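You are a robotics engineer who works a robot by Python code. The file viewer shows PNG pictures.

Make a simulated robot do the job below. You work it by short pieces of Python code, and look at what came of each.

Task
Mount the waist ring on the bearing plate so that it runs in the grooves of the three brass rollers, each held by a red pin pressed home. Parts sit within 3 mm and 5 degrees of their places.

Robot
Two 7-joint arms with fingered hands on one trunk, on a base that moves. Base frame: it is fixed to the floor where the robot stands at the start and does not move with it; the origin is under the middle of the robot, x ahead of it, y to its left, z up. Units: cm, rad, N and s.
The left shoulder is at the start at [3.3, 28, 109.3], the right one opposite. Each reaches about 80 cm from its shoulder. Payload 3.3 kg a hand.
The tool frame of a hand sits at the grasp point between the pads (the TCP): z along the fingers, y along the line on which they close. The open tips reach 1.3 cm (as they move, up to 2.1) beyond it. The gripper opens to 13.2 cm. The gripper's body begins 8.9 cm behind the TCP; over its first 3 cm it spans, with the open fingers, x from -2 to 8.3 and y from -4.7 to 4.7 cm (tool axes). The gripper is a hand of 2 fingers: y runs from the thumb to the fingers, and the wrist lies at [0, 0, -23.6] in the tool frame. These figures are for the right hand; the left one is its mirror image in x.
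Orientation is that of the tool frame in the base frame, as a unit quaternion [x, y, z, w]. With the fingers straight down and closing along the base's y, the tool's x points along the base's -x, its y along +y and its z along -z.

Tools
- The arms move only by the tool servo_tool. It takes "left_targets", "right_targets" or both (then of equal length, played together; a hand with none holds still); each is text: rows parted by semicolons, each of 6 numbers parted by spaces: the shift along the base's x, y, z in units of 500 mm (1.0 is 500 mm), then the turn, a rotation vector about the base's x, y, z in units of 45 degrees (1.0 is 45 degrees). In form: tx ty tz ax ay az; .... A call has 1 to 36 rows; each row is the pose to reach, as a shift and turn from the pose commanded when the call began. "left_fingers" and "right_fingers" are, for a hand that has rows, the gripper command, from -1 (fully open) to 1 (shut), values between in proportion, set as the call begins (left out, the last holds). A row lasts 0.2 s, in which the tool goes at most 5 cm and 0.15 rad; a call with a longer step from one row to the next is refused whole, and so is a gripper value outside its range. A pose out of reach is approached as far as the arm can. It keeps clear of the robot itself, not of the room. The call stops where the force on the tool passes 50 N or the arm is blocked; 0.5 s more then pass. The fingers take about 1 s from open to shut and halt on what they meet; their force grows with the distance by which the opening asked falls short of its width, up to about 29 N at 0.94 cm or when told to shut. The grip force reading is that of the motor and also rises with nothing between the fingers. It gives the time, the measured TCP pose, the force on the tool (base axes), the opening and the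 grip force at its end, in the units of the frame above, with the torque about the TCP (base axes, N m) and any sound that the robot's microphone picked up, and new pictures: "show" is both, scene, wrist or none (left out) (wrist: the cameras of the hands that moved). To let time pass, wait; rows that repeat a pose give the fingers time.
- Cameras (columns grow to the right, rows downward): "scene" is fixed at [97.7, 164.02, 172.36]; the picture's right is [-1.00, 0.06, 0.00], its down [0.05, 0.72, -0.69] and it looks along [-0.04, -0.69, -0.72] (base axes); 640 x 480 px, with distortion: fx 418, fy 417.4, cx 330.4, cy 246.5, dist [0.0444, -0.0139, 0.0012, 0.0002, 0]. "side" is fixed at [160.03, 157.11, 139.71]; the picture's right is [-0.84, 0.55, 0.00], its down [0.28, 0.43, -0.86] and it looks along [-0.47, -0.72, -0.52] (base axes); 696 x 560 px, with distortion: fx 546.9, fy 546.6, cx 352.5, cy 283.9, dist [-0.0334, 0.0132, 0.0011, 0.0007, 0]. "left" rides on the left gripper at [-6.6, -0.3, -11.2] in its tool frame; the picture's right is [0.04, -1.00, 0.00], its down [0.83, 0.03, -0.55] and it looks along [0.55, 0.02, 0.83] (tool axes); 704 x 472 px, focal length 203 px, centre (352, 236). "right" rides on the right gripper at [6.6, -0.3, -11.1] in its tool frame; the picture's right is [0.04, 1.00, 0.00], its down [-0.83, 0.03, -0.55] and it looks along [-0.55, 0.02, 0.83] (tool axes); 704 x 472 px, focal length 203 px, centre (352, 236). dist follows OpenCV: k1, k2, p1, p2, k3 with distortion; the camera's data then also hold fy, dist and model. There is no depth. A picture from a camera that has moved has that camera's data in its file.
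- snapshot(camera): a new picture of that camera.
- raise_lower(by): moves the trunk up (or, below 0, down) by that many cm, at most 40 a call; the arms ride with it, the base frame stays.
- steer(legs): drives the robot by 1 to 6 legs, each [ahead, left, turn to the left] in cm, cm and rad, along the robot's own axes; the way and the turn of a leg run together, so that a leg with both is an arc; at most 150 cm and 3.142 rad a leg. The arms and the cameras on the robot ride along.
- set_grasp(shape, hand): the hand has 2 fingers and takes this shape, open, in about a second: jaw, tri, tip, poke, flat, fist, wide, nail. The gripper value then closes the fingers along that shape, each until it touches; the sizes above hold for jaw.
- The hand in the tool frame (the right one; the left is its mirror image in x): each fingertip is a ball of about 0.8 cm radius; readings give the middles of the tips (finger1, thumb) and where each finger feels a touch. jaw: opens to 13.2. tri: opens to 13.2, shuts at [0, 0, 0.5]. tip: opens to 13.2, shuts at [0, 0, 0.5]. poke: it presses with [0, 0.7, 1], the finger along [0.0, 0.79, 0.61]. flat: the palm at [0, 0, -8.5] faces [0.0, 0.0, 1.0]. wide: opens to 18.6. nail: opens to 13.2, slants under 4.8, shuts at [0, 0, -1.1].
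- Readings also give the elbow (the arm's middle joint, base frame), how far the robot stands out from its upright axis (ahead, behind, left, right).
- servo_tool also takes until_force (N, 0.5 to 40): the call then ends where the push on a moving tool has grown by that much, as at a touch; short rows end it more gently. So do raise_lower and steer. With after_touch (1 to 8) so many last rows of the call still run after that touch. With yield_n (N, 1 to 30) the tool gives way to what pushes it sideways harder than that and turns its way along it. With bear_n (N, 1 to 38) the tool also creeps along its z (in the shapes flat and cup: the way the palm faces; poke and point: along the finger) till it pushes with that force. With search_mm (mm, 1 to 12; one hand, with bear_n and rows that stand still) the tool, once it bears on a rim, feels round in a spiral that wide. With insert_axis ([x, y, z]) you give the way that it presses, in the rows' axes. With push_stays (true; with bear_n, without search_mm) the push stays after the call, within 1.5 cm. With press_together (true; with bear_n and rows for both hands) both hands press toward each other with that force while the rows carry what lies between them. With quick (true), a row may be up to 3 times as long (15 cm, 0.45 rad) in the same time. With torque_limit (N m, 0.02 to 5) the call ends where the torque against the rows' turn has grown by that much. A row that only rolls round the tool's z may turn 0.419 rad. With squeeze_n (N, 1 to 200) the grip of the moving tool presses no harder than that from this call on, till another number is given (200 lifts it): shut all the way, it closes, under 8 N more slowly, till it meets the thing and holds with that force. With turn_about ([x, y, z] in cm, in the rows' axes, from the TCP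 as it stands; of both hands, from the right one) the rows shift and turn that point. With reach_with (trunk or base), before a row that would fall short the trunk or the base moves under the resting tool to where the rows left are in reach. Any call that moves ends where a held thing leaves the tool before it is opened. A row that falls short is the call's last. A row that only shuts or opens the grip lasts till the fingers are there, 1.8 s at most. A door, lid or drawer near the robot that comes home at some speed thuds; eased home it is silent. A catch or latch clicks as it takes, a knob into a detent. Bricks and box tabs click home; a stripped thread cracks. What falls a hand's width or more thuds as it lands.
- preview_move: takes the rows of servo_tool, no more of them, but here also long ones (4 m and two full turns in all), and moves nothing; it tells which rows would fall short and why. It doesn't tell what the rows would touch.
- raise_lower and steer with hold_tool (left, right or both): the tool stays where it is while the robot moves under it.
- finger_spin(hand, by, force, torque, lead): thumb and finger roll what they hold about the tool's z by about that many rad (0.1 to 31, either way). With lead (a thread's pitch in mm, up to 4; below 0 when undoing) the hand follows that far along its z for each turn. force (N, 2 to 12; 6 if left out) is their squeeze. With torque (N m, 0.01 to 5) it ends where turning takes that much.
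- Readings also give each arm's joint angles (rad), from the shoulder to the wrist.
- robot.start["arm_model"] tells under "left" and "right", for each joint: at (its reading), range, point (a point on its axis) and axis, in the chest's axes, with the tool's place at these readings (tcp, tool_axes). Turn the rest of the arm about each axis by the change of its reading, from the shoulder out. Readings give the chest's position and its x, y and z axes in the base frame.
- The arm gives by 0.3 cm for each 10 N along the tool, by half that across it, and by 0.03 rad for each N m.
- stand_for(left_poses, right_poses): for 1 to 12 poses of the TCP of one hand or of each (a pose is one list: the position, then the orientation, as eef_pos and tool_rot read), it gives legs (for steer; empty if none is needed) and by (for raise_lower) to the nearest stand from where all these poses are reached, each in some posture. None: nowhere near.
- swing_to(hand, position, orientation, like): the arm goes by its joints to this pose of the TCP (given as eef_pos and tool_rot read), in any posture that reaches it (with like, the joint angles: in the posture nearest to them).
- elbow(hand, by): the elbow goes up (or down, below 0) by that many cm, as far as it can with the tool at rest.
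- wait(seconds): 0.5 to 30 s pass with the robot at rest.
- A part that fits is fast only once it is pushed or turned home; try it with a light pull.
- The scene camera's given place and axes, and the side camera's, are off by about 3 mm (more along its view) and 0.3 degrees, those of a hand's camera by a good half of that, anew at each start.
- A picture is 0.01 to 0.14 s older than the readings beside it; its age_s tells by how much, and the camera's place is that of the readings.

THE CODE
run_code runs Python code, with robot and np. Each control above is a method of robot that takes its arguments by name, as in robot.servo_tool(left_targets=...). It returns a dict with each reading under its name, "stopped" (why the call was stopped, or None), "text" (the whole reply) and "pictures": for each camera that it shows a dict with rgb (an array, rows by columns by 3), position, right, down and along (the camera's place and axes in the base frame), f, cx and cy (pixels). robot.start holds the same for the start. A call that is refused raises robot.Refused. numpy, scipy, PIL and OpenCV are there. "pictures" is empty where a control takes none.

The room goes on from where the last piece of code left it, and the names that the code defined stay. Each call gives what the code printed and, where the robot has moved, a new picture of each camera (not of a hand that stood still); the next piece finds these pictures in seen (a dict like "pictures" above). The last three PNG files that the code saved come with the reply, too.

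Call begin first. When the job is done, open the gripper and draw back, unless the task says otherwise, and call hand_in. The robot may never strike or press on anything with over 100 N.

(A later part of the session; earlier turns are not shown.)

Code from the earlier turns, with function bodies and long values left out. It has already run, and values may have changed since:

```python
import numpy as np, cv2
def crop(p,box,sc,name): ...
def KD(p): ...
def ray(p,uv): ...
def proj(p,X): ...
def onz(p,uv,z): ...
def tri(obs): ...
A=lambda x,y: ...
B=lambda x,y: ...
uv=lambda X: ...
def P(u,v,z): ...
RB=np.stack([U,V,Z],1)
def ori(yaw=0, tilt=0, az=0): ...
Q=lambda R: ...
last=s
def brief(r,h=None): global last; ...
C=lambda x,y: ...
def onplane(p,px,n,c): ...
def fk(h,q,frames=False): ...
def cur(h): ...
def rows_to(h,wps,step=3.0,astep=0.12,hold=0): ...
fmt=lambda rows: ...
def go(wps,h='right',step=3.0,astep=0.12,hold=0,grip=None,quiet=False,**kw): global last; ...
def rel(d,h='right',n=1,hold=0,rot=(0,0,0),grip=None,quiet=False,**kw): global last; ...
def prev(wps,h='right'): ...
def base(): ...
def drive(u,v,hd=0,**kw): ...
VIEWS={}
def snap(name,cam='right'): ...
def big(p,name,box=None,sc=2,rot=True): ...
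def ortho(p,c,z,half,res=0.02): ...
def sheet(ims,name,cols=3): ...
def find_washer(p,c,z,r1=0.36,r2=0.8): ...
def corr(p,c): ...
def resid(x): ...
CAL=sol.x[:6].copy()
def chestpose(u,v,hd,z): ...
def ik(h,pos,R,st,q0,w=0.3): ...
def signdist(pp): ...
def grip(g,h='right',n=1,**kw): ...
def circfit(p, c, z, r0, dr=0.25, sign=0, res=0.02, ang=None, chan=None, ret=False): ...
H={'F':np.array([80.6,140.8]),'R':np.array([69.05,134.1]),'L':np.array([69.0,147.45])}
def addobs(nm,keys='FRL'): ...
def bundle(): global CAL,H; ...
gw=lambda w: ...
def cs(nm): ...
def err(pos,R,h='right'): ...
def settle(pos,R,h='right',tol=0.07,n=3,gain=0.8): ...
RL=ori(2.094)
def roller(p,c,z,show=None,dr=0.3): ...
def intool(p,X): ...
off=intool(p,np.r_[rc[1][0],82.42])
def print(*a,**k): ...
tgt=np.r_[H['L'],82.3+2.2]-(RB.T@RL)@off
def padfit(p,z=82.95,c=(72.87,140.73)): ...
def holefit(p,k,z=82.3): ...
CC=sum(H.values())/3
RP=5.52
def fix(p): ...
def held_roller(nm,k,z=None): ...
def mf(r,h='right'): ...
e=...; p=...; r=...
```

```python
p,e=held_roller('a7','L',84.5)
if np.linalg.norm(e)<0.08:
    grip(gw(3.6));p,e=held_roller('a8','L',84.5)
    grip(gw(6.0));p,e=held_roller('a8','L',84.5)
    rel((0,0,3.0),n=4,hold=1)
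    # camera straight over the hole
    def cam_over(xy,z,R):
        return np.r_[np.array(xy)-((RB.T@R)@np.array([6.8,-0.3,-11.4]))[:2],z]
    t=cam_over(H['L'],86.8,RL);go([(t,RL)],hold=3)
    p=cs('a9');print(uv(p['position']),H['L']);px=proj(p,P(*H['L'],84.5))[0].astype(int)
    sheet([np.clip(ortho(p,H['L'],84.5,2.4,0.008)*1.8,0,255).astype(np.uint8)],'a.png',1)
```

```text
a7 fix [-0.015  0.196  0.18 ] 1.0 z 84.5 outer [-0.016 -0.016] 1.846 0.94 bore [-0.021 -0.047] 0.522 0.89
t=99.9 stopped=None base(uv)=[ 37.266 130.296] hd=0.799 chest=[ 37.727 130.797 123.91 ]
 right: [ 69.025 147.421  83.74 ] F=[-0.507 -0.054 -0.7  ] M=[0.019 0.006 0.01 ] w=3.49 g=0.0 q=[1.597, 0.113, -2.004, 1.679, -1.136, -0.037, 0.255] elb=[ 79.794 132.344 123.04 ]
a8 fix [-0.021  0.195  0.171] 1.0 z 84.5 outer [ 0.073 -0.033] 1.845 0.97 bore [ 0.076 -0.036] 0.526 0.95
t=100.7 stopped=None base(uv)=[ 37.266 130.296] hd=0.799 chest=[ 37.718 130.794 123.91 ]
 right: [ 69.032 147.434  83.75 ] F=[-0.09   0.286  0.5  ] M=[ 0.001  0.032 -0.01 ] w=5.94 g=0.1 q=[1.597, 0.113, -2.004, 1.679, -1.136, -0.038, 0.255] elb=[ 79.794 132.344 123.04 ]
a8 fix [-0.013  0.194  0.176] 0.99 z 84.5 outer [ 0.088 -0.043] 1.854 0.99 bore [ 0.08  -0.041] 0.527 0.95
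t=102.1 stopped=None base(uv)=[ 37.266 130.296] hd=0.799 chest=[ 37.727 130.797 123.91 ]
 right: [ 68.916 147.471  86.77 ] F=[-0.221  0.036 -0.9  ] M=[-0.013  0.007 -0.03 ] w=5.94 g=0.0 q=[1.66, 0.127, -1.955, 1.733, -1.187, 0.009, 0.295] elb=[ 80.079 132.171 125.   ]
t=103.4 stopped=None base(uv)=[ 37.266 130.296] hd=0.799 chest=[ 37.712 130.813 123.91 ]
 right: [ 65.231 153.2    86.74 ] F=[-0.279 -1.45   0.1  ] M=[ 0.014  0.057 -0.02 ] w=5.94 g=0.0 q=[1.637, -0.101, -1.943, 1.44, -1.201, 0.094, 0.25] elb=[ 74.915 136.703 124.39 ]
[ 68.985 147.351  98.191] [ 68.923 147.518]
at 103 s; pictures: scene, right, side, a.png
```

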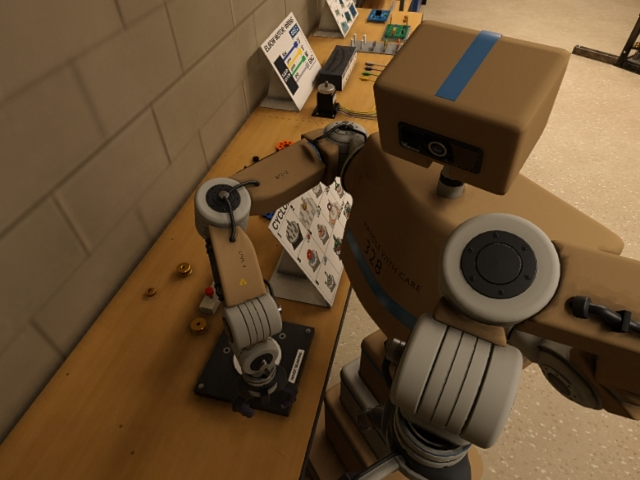

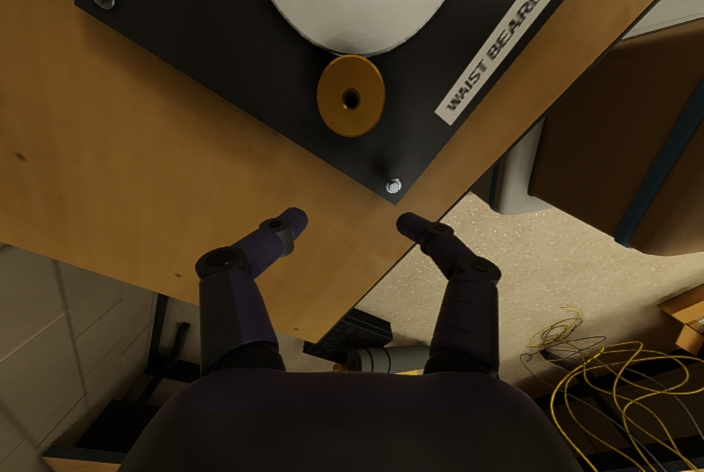

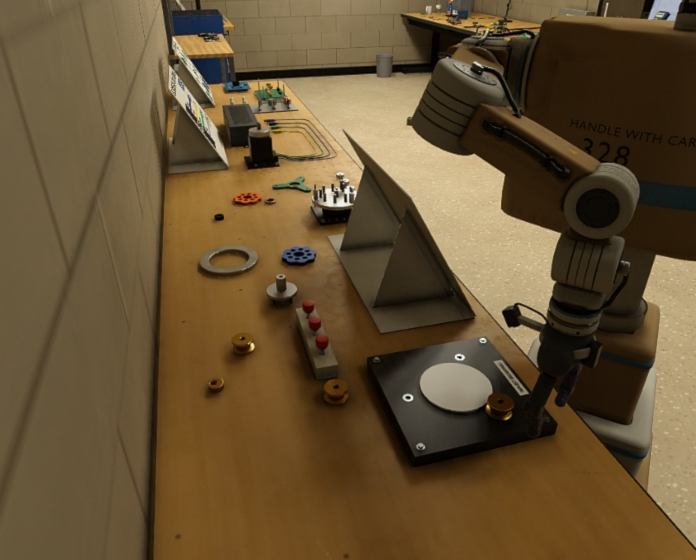

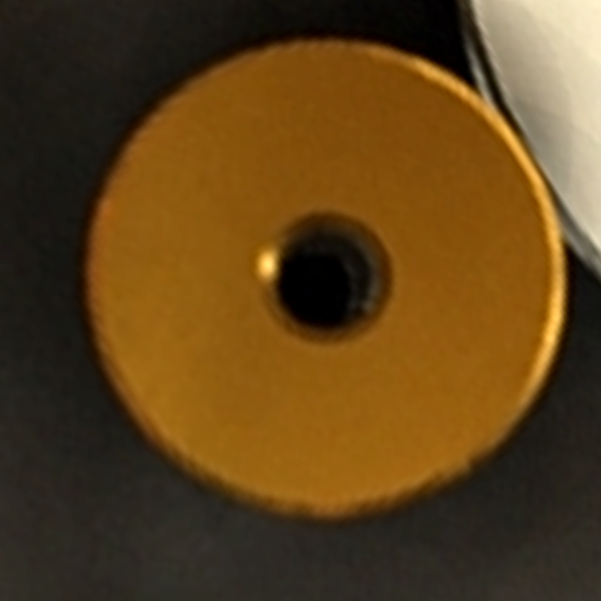

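```python
go([((66,153,92),RL),((80,142,94),RL),((90.8,127.4,92),RL)],hold=3)
p=cs('p1')
go([((90.8,127.4,88.5),RL)],hold=3,step=2)
p=cs('p2');big(p,'a.png',(230,100,470,300),4)
red=lambda im:im[...,0]-1.8*im[...,1]
def head(p,c,z,r0=1.1):
    d=np.array(c[:2])-uv(p['position'])[:2];az=np.degrees(np.arctan2(d[1],d[0]))
    return circfit(p,c,z,r0,0.3,sign=-1,chan=red,ang=az+np.arange(-95,96,3.))
for z in (85.4,85.7,86.0):
    print(z,[head(corr(VIEWS[n],CAL),(90.8,127.35),z) for n in ('p1','p2','v4','v5')])
sheet([ortho(corr(VIEWS[n],CAL),(90.8,127.35),85.7,4,0.02) for n in ('p1','p2','v4','v5')],'b.png',2)
```

```text
t=107.7 stopped=None base(uv)=[ 37.266 130.296] hd=0.799 chest=[ 37.689 130.618 124.08 ]
 right: [ 90.851 127.335  91.97 ] F=[1.366 0.324 0.2  ] M=[-0.014 -0.057  0.   ] w=5.94 g=0.1 q=[1.97, 0.991, -2.197, 1.88, -1.225, 0.101, -0.457] elb=[ 87.51  108.092 129.31 ]
t=108.8 stopped=None base(uv)=[ 37.266 130.296] hd=0.799 chest=[ 37.68  130.615 124.08 ]
 right: [ 90.732 127.549  88.6  ] F=[-0.376  0.196  0.4  ] M=[-0.026 -0.019  0.03 ] w=5.94 g=0.0 q=[1.866, 0.97, -2.206, 1.841, -1.143, 0.04, -0.469] elb=[ 88.026 109.386 127.48 ]
85.4 [(array([ 90.926, 127.486]), 1.0926888357734017, 0.984375), (array([ 90.843, 127.458]), 1.090835020719777, 1.0), (array([ 90.371, 127.196]), 1.060983229374242, 0.671875), (array([ 91.17, 126.92]), 1.090807227163456, 0.578125)]
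85.7 [(array([ 90.984, 127.395]), 1.0703952415613216, 0.984375), (array([ 90.916, 127.339]), 1.0715511824541526, 1.0), (array([ 90.654, 127.147]), 1.0429169474852236, 0.765625), (array([ 91.122, 127.018]), 1.0086258811640212, 0.890625)]
86.0 [(array([ 91.047, 127.3  ]), 1.0541645621508684, 0.984375), (array([ 90.989, 127.23 ]), 1.046521919865931, 1.0), (array([ 90.925, 127.112]), 1.0100046793191146, 0.734375), (array([ 90.698, 127.672]), 0.9883585400784595, 0.859375)]
at 109 s; pictures: scene, right, side, a.png, b.png
```

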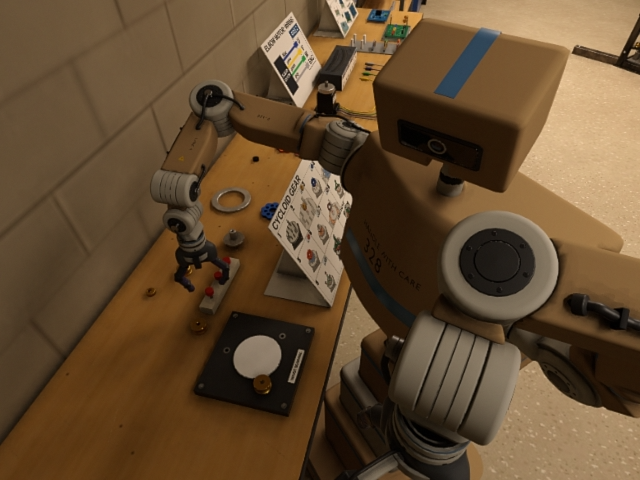

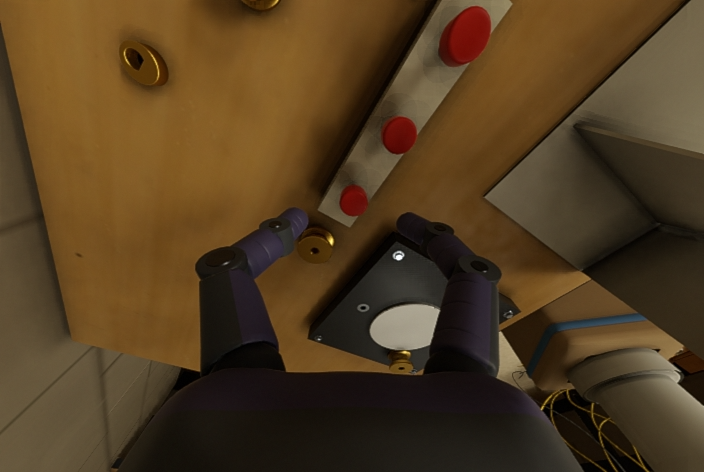

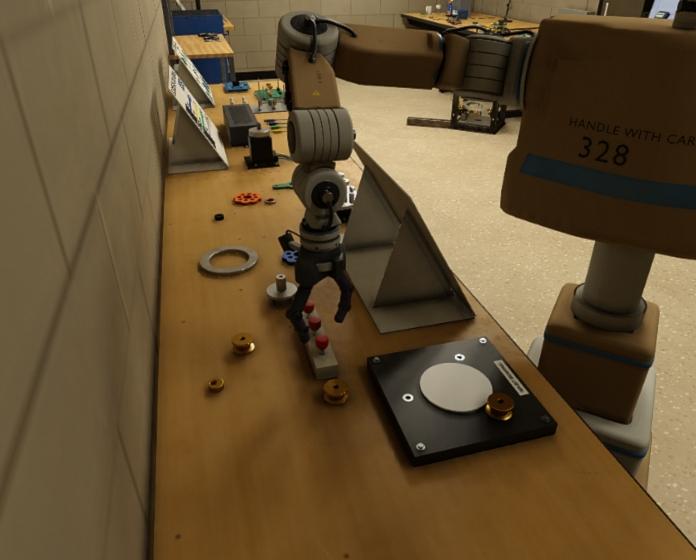

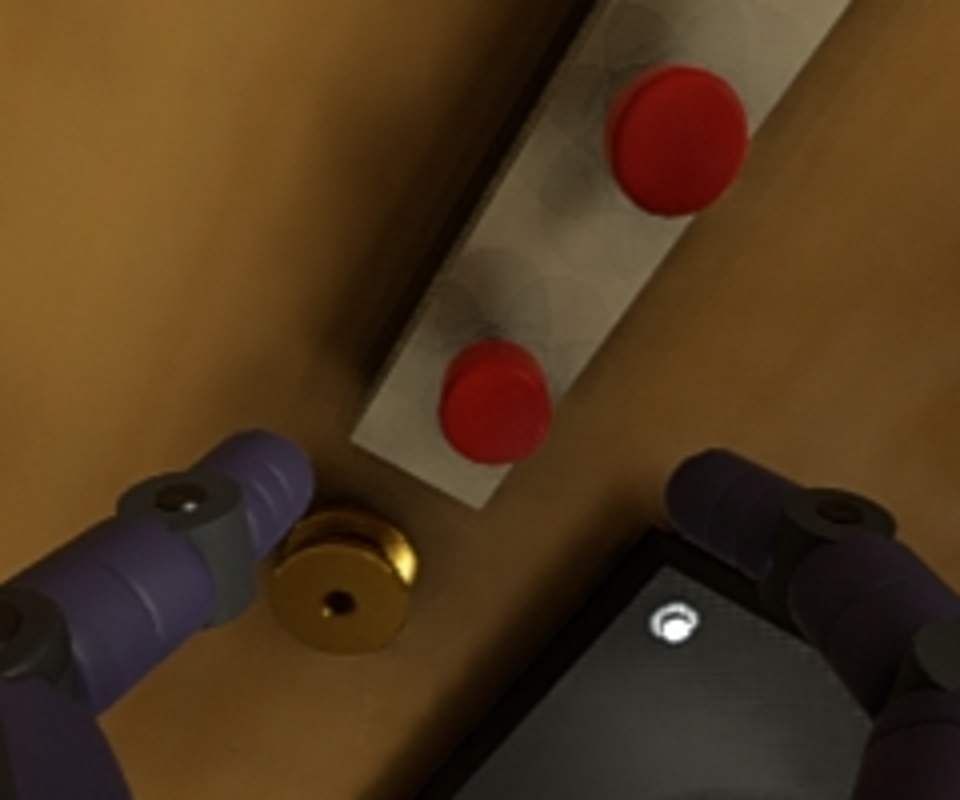

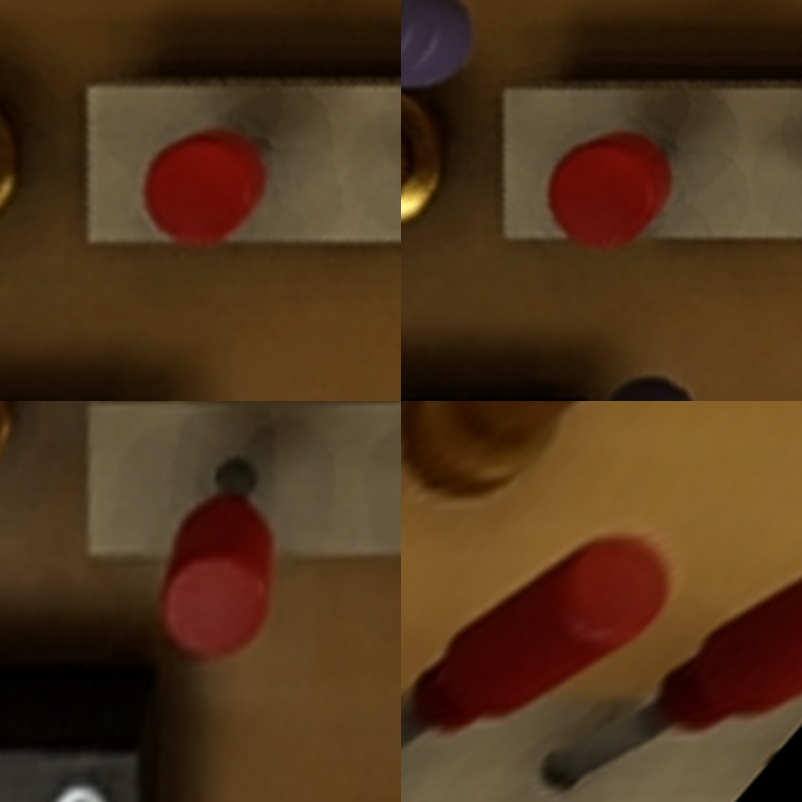

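```python
def center_on(find,z,R,yoff=-0.08,n=4,tol=0.06,nm='tmp'):
    # bring the pinch's middle over what find(p) gives, at TCP height z
    for i in range(n):
        p=cs(nm);c=find(p);t,Rm=p['tcp'];mid=t+(RB.T@Rm)@np.array([0,yoff,0.5])
        e=np.r_[c[:2]-mid[:2],z-t[2]];print('centre err',e,'at',c)
        if np.abs(e[:2]).max()<tol and abs(e[2])<0.12 or i==n-1:break
        rel(0.65*e,n=2,hold=2,quiet=True)
    return p,c
grip(gw(4.2))
go([((91.0,127.22,85.8),RL)],step=1,hold=2,until_force=3)
p,c=center_on(lambda p:head(p,(91.0,127.22),86.0,1.05)[0],85.8,RL)
big(p,'a.png',(270,150,440,290),6)
```

```text
t=110.1 stopped=None base(uv)=[ 37.266 130.296] hd=0.799 chest=[ 37.689 130.618 124.08 ]
 right: [ 90.782 127.554  88.61 ] F=[ 0.453  0.561 -0.6  ] M=[-0.003  0.01  -0.01 ] w=4.22 g=0.1 q=[1.864, 0.967, -2.206, 1.827, -1.145, 0.056, -0.478] elb=[ 87.759 109.501 127.71 ]
t=111.8 stopped=None base(uv)=[ 37.266 130.296] hd=0.799 chest=[ 37.82  130.502 123.91 ]
 right: [ 91.088 127.147  85.76 ] F=[-0.256 -0.185  0.2  ] M=[-0.016  0.016 -0.02 ] w=4.26 g=0.0 q=[1.752, 0.986, -2.155, 1.787, -1.11, -0.01, -0.517] elb=[ 87.861 108.81  125.35 ]
centre err [-0.186 -0.188  0.04 ] at [ 90.974 127.002]
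centre err [-0.068 -0.103  0.1  ] at [ 90.993 127.002]
centre err [0.074 0.212 0.1  ] at [ 91.028 127.19 ]
centre err [-0.119 -0.18   0.01 ] at [ 90.892 127.015]
at 114 s; pictures: scene, right, side, a.png
```

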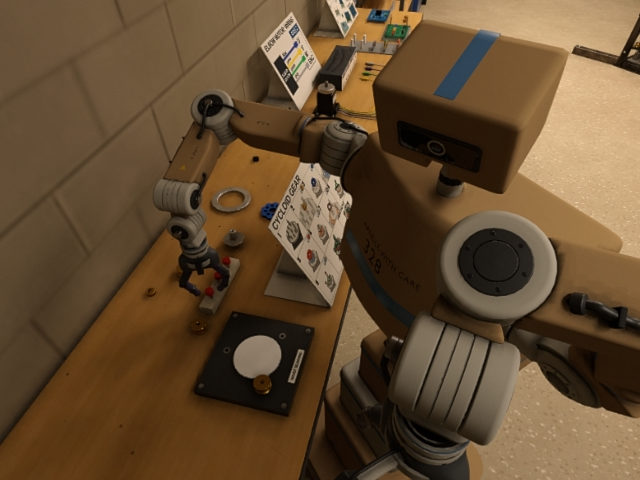

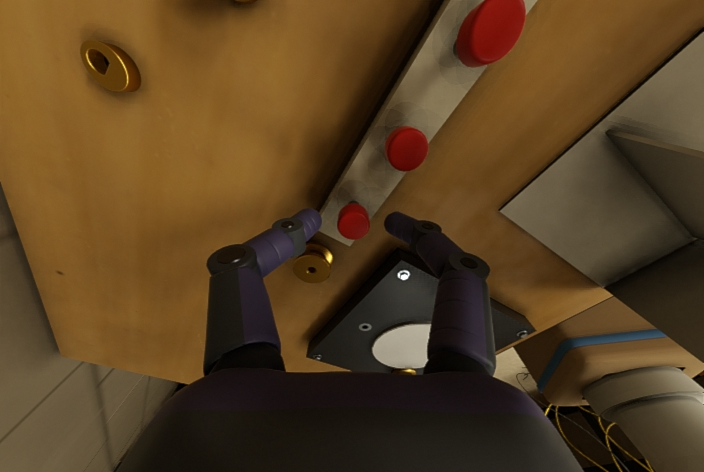

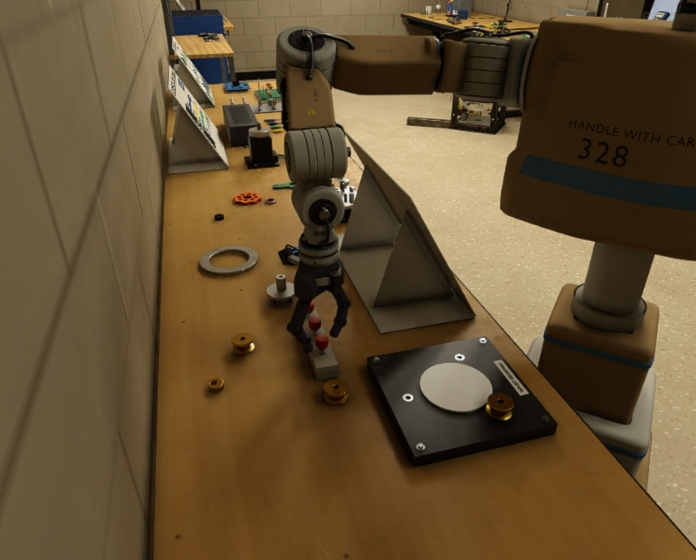

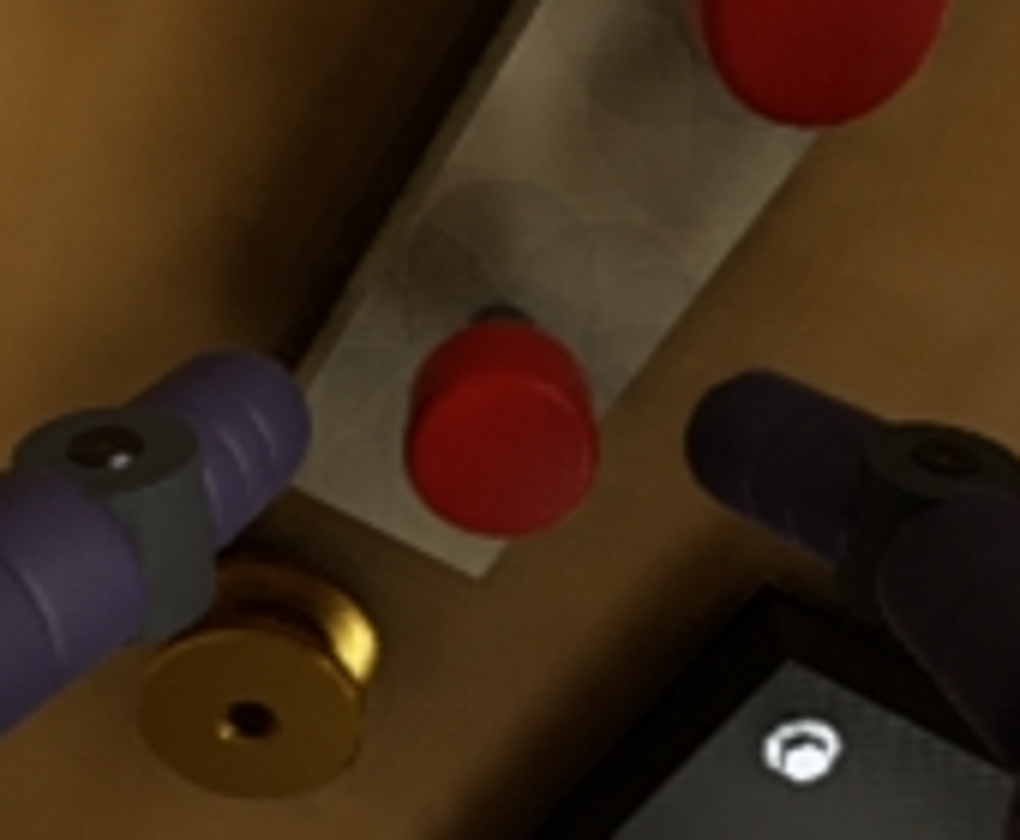

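```python
r=grip(1,squeeze_n=18);print(r['right_fingertips'],r.get('right_touch'),mf(r))
p=cs('p3');big(p,'a.png',(270,150,440,290),6)
r=rel((0,0,4.2),n=10,hold=2,until_force=8);print(r['right_fingertips'],mf(r))
p=cs('p4');big(p,'b.png',(270,150,440,290),6)
q=snap('p4s','side');px=proj(q,P(*cur('right')[0]))[0].astype(int);big(q,'c.png',(px[0]-45,px[1]-35,px[0]+45,px[1]+55),10)
```

```text
t=116.1 stopped=None base(uv)=[ 37.266 130.296] hd=0.799 chest=[ 37.82  130.502 123.9  ]
 right: [ 90.943 127.144  85.77 ] F=[ 0.041  0.537 -0.5  ] M=[-0.004 -0.022  0.   ] w=1.82 g=18.6 q=[1.754, 0.988, -2.152, 1.799, -1.115, -0.014, -0.508] elb=[ 88.211 109.098 125.46 ]
[[0.07, 1.78, 0.45], [0.05, -1.46, 0.43]] [[-0.02, 1.22, 0.39], [-0.03, -0.92, 0.47]] [ 0.077 -0.144  0.01 ]
t=118.7 stopped=None base(uv)=[ 37.266 130.296] hd=0.799 chest=[ 37.82  130.502 123.9  ]
 right: [ 91.009 127.165  89.99 ] F=[-1.325  0.213 -0.8  ] M=[-0.007 -0.013  0.   ] w=1.82 g=18.1 q=[1.864, 1.021, -2.112, 1.857, -1.234, 0.047, -0.483] elb=[ 87.341 107.661 127.28 ]
[[0.07, 1.78, 0.45], [0.05, -1.46, 0.43]] [ 0.197 -0.294 -0.02 ]
at 119 s; pictures: scene, right, side, a.png, b.png, c.png
```

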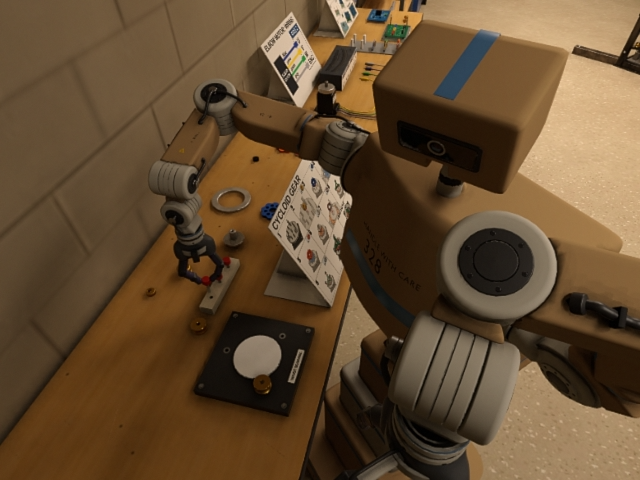

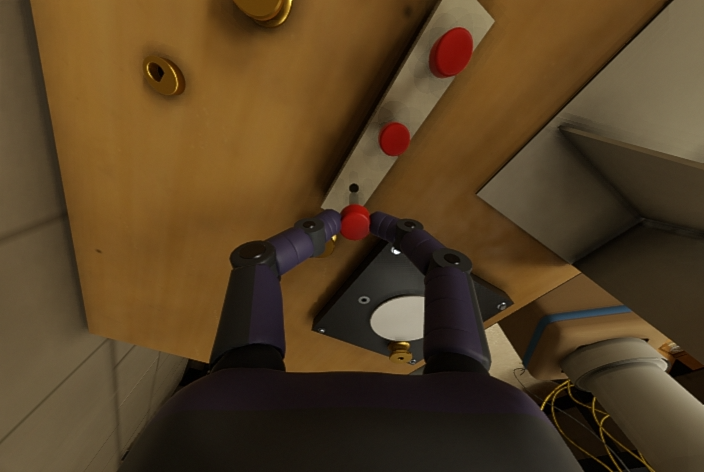

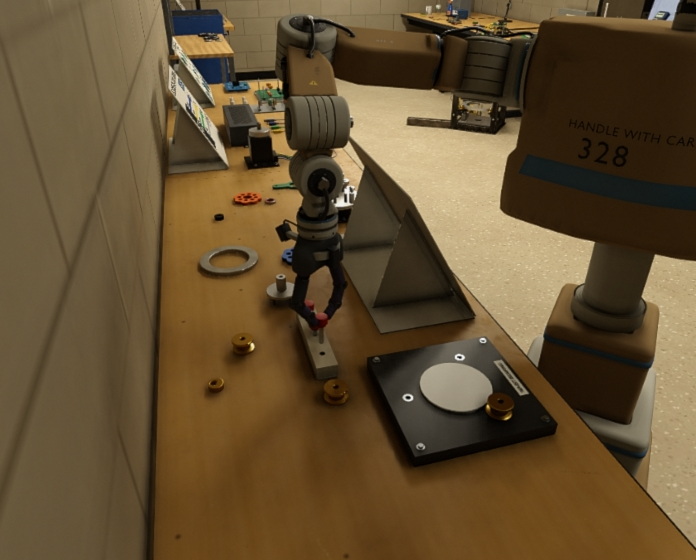

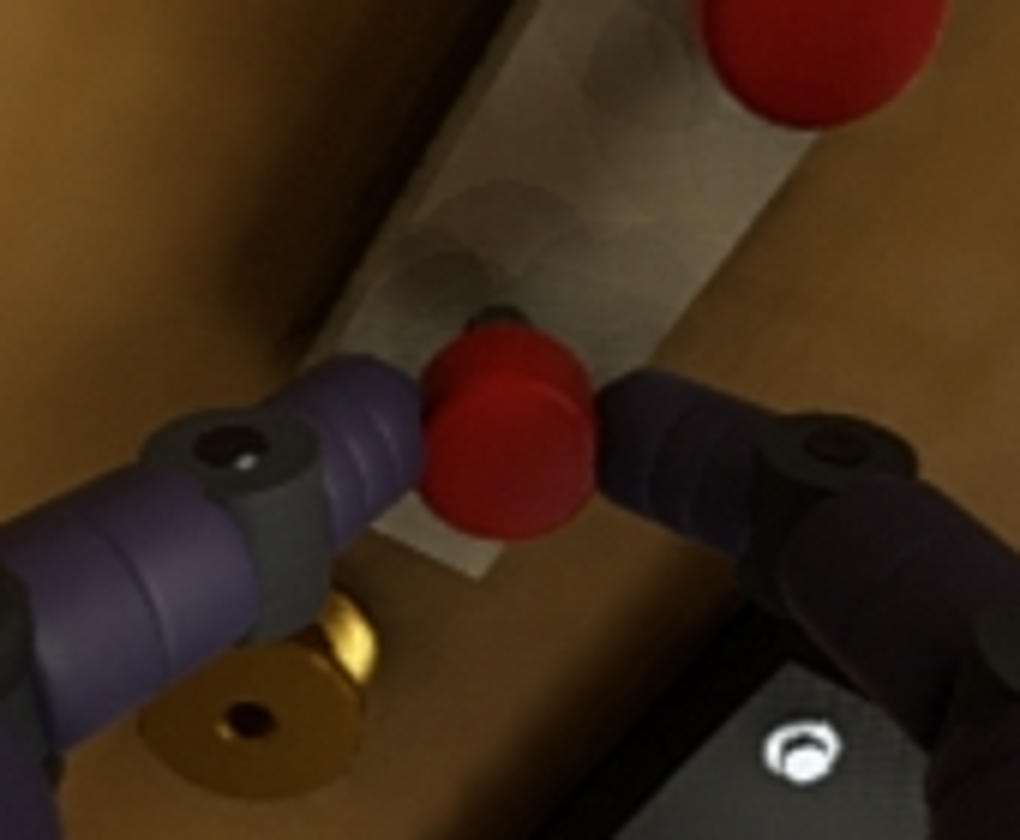

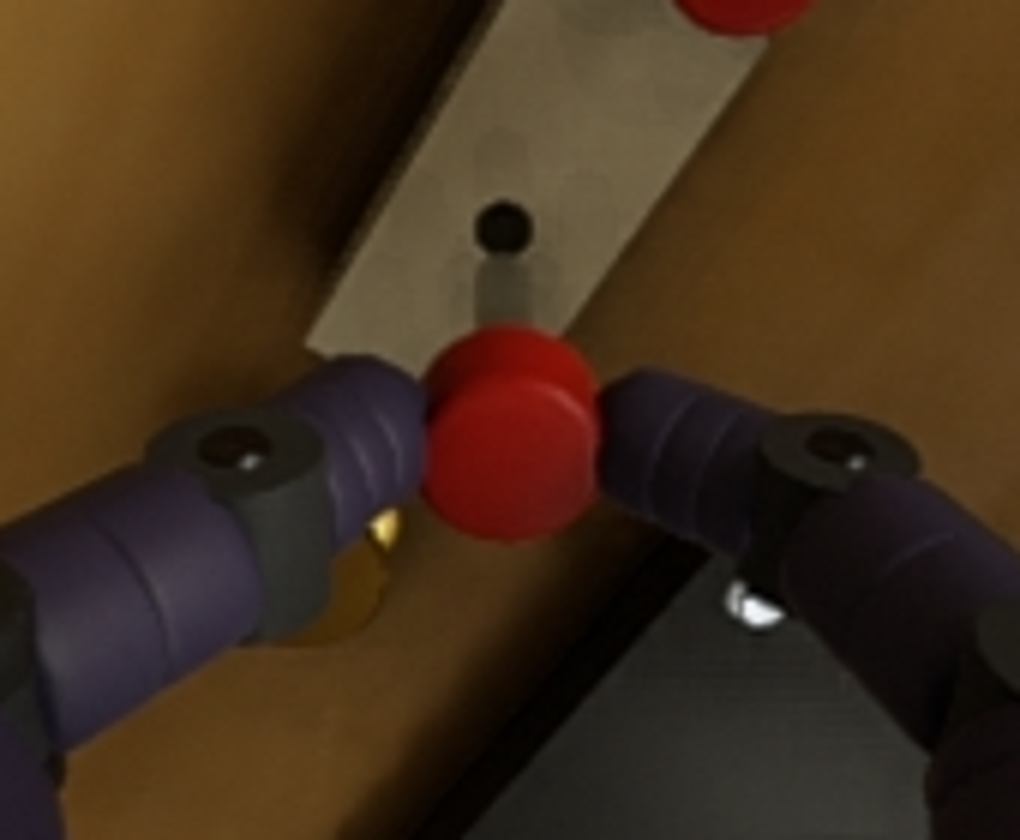

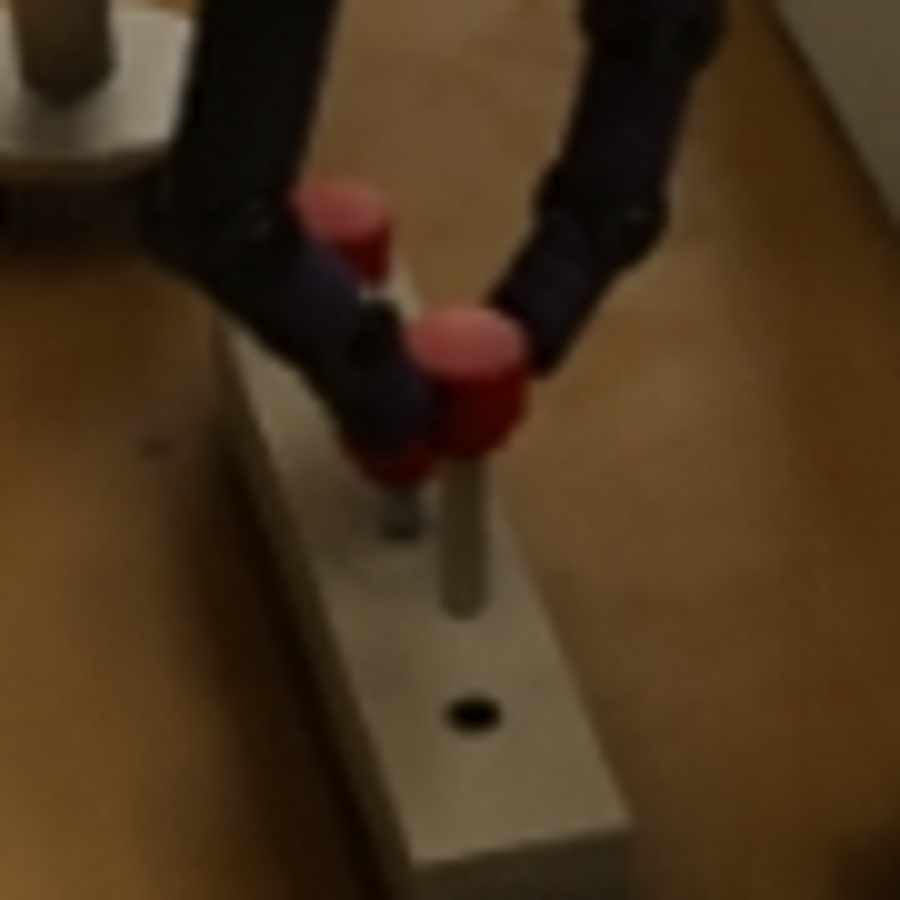

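```python
p=corr(VIEWS['p4'],CAL);t,_=p['tcp'];hc=head(p,(91,127.1),t[2]+0.23,1.05);hoff=intool(p,np.r_[hc[0],t[2]+0.23]);print(hc,hoff)
print('rack hole',circfit(p,(90.9,127.1),82.9,0.42,0.2,sign=1))
go([((90,130,93),RL),((73.5,139.6,92),RL)],hold=2)
p=cs('p5');big(p,'a.png',(320,160,390,250),12)
go([((69.0,147.4,92),RL),((69.0,147.4,90.6),RL)],hold=3)
p=cs('p6');big(p,'b.png',(310,150,400,250),10)
```

```text
(array([ 90.898, 126.935]), 1.022006021753327, 0.796875) [ 0.145  0.208 -0.232]
rack hole (array([ 90.927, 127.021]), 0.4584439259376948, 0.9166666666666666)
t=121.9 stopped=None base(uv)=[ 37.263 130.306] hd=0.799 chest=[ 37.777 130.74  123.69 ]
 right: [ 73.62  139.493  92.24 ] F=[-0.412 -0.024  0.5  ] M=[0.01  0.003 0.   ] w=1.81 g=17.9 q=[1.855, 0.443, -1.965, 2.107, -1.213, 0.072, 0.33] elb=[ 84.488 124.133 130.15 ]
t=123.6 stopped=None base(uv)=[ 37.266 130.296] hd=0.799 chest=[ 37.672 130.707 124.02 ]
 right: [ 68.933 147.214  90.34 ] F=[-0.488 -0.782 -0.4  ] M=[-0.031  0.032  0.02 ] w=1.81 g=17.6 q=[1.77, 0.136, -1.951, 1.803, -1.185, 0.091, 0.353] elb=[ 79.958 131.788 128.42 ]
at 124 s; pictures: scene, right, side, a.png, b.png
```

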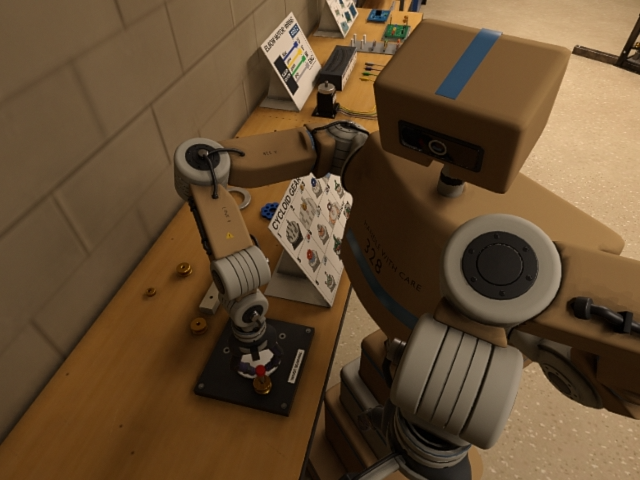

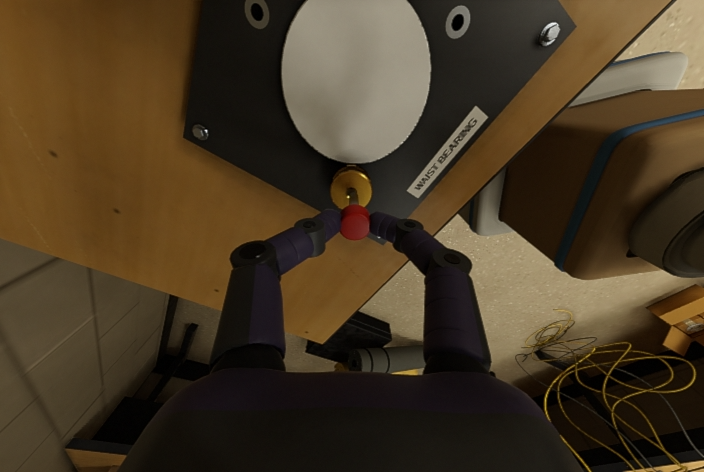

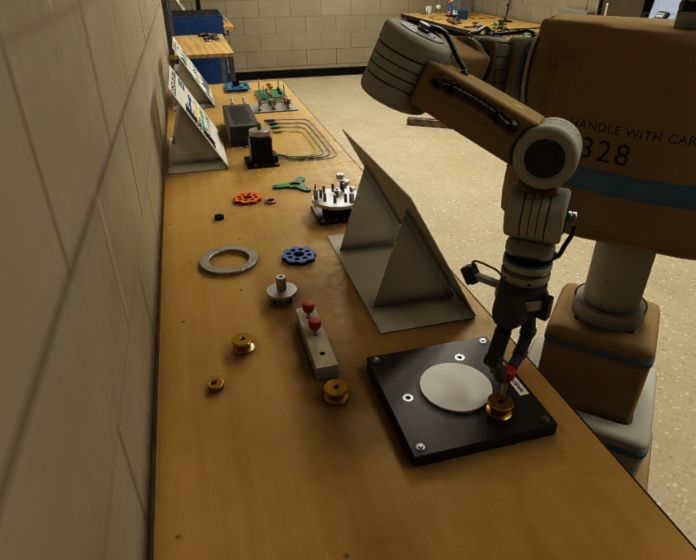

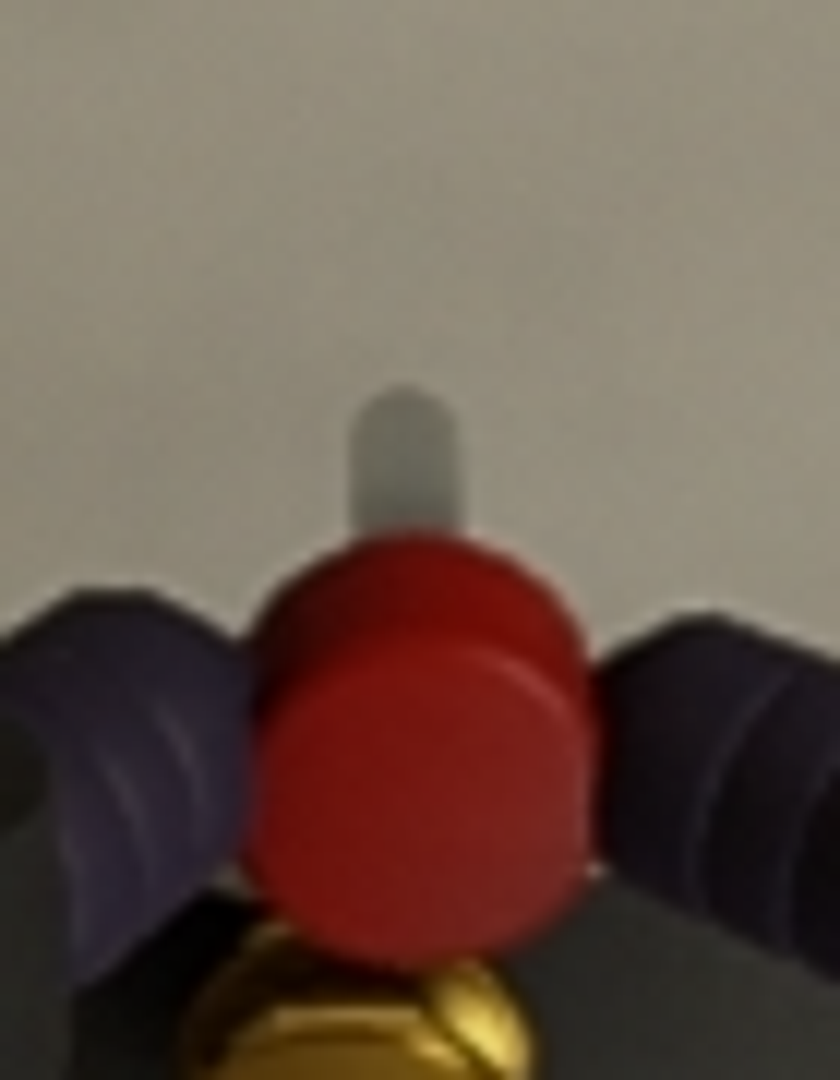

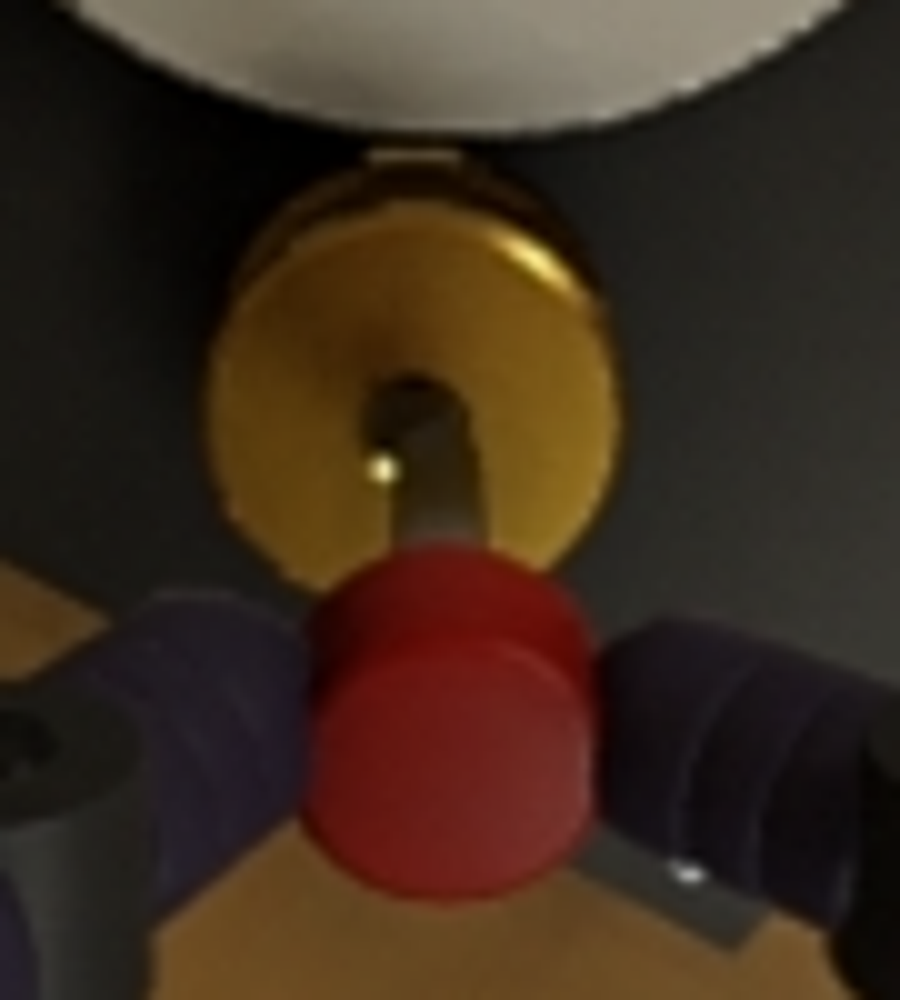

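```python
def backtool(p,px,zt):
    t,R=p['tcp'];Rt=RB.T@R;o,d=ray(p,px);o=Rt.T@(uv(o)-t);d=Rt.T@uv(d);return o+d*(zt-o[2])/d[2]
p=corr(VIEWS['p5'],CAL)
for zt in (4.4,4.6,4.8):print(backtool(p,(353.2,195.9),zt))
toff=backtool(p,(353.2,195.9),4.6)
def pin_err(nm,k):
    p=fix(cs(nm));t,R=p['tcp'];X=t+(RB.T@R)@toff
    d=H[k]-uv(p['position'])[:2];az=np.degrees(np.arctan2(d[1],d[0]))
    ang=az+np.r_[np.arange(-110,-25,3.),np.arange(25,110,3.)]
    a=circfit(p,H[k],84.5,1.85,0.25,ang=ang)
    print(nm,'fix',p['d'],'tip',X,'roller-hole',a[0]-H[k],round(a[1],3),round(a[2],2),'tip-roller',X[:2]-a[0],'tip-hole',X[:2]-H[k])
    return p,X[:2]-(a[0]+H[k])/2
for i in range(4):
    p,e=pin_err('p7','L')
    if np.linalg.norm(e)<0.06:break
    rel((-0.6*e[0],-0.6*e[1],0),n=2,hold=2,quiet=True)
big(p,'b.png',(310,150,400,250),10)
```

```text
[0.198 0.094 4.4  ]
[0.116 0.099 4.6  ]
[0.033 0.103 4.8  ]
p7 fix [-0.073  0.045  0.01 ] tip [ 68.852 147.132  85.749] roller-hole [ 0.174 -0.111] 1.842 0.97 tip-roller [-0.246 -0.275] tip-hole [-0.072 -0.386]
p7 fix [0.066 0.056 0.089] tip [ 68.888 147.481  85.758] roller-hole [ 0.17  -0.116] 1.852 0.98 tip-roller [-0.205  0.078] tip-hole [-0.035 -0.037]
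p7 fix [ 0.203  0.054 -0.051] tip [ 69.285 147.598  85.628] roller-hole [ 0.144 -0.115] 1.835 0.97 tip-roller [0.219 0.195] tip-hole [0.362 0.08 ]
p7 fix [0.041 0.067 0.033] tip [ 68.822 147.476  85.793] roller-hole [ 0.177 -0.11 ] 1.849 0.98 tip-roller [-0.279  0.068] tip-hole [-0.101 -0.042]
at 127 s; pictures: scene, right, side, b.png
```

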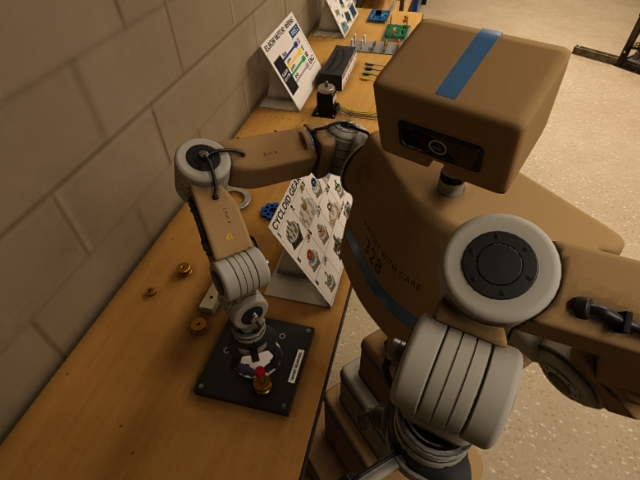

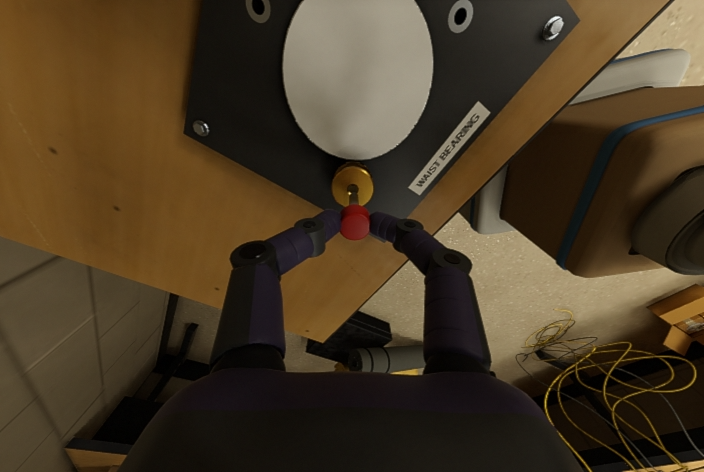

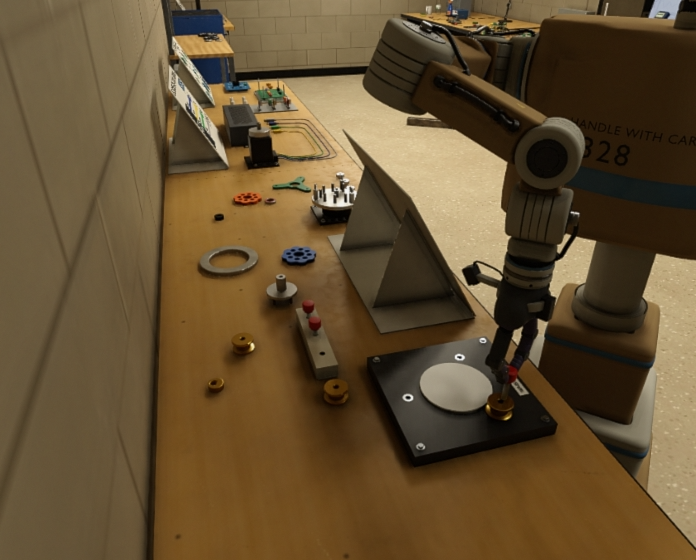

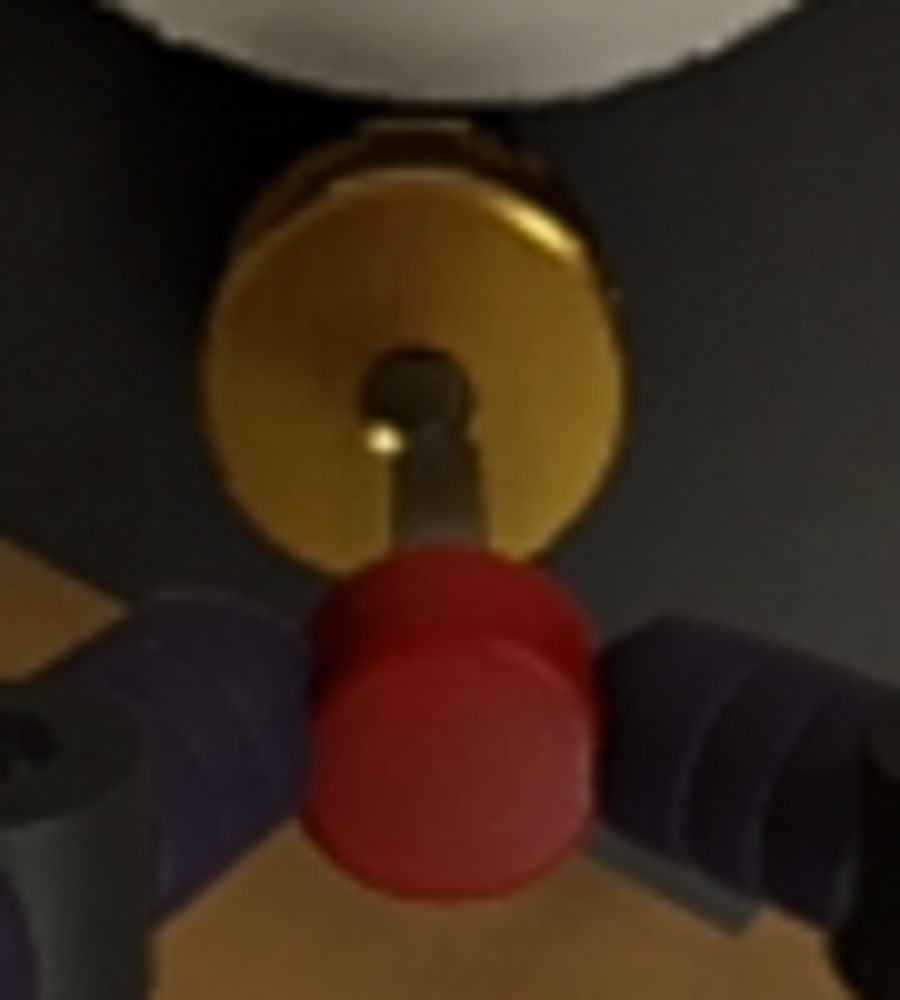

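```python
def redo(e,dz=0.0,up=0.8,**kw):
    # shift by e and dz, always arriving from above
    global last
    rows=[np.r_[RB@np.array([e[0]*a,e[1]*a,z])/50,0,0,0] for a,z in [(0.5,up/2),(1,up),(1,up+(dz-up)/3),(1,up+2*(dz-up)/3),(1,dz),(1,dz),(1,dz)]]
    r=robot.servo_tool(right_targets=fmt(rows),**kw);last=r
    if r['stopped']:brief(r,'right')
    return r
r=redo((0.05,0.0),dz=-0.5,up=0.4);print(mf(r))
p,e=pin_err('p7','L')
for i in range(2):
    if np.linalg.norm(e)<0.07:break
    r=redo(-0.8*e);p,e=pin_err('p7','L')
big(p,'b.png',(310,150,400,250),10)
```

```text
[-0.152 -0.184 -0.36 ]
p7 fix [ 0.017 -0.064  0.101] tip [ 69.007 147.484  85.431] roller-hole [ 0.148 -0.106] 1.839 0.91 tip-roller [-0.065  0.072] tip-hole [ 0.083 -0.034]
at 129 s; pictures: scene, right, side, b.png
```

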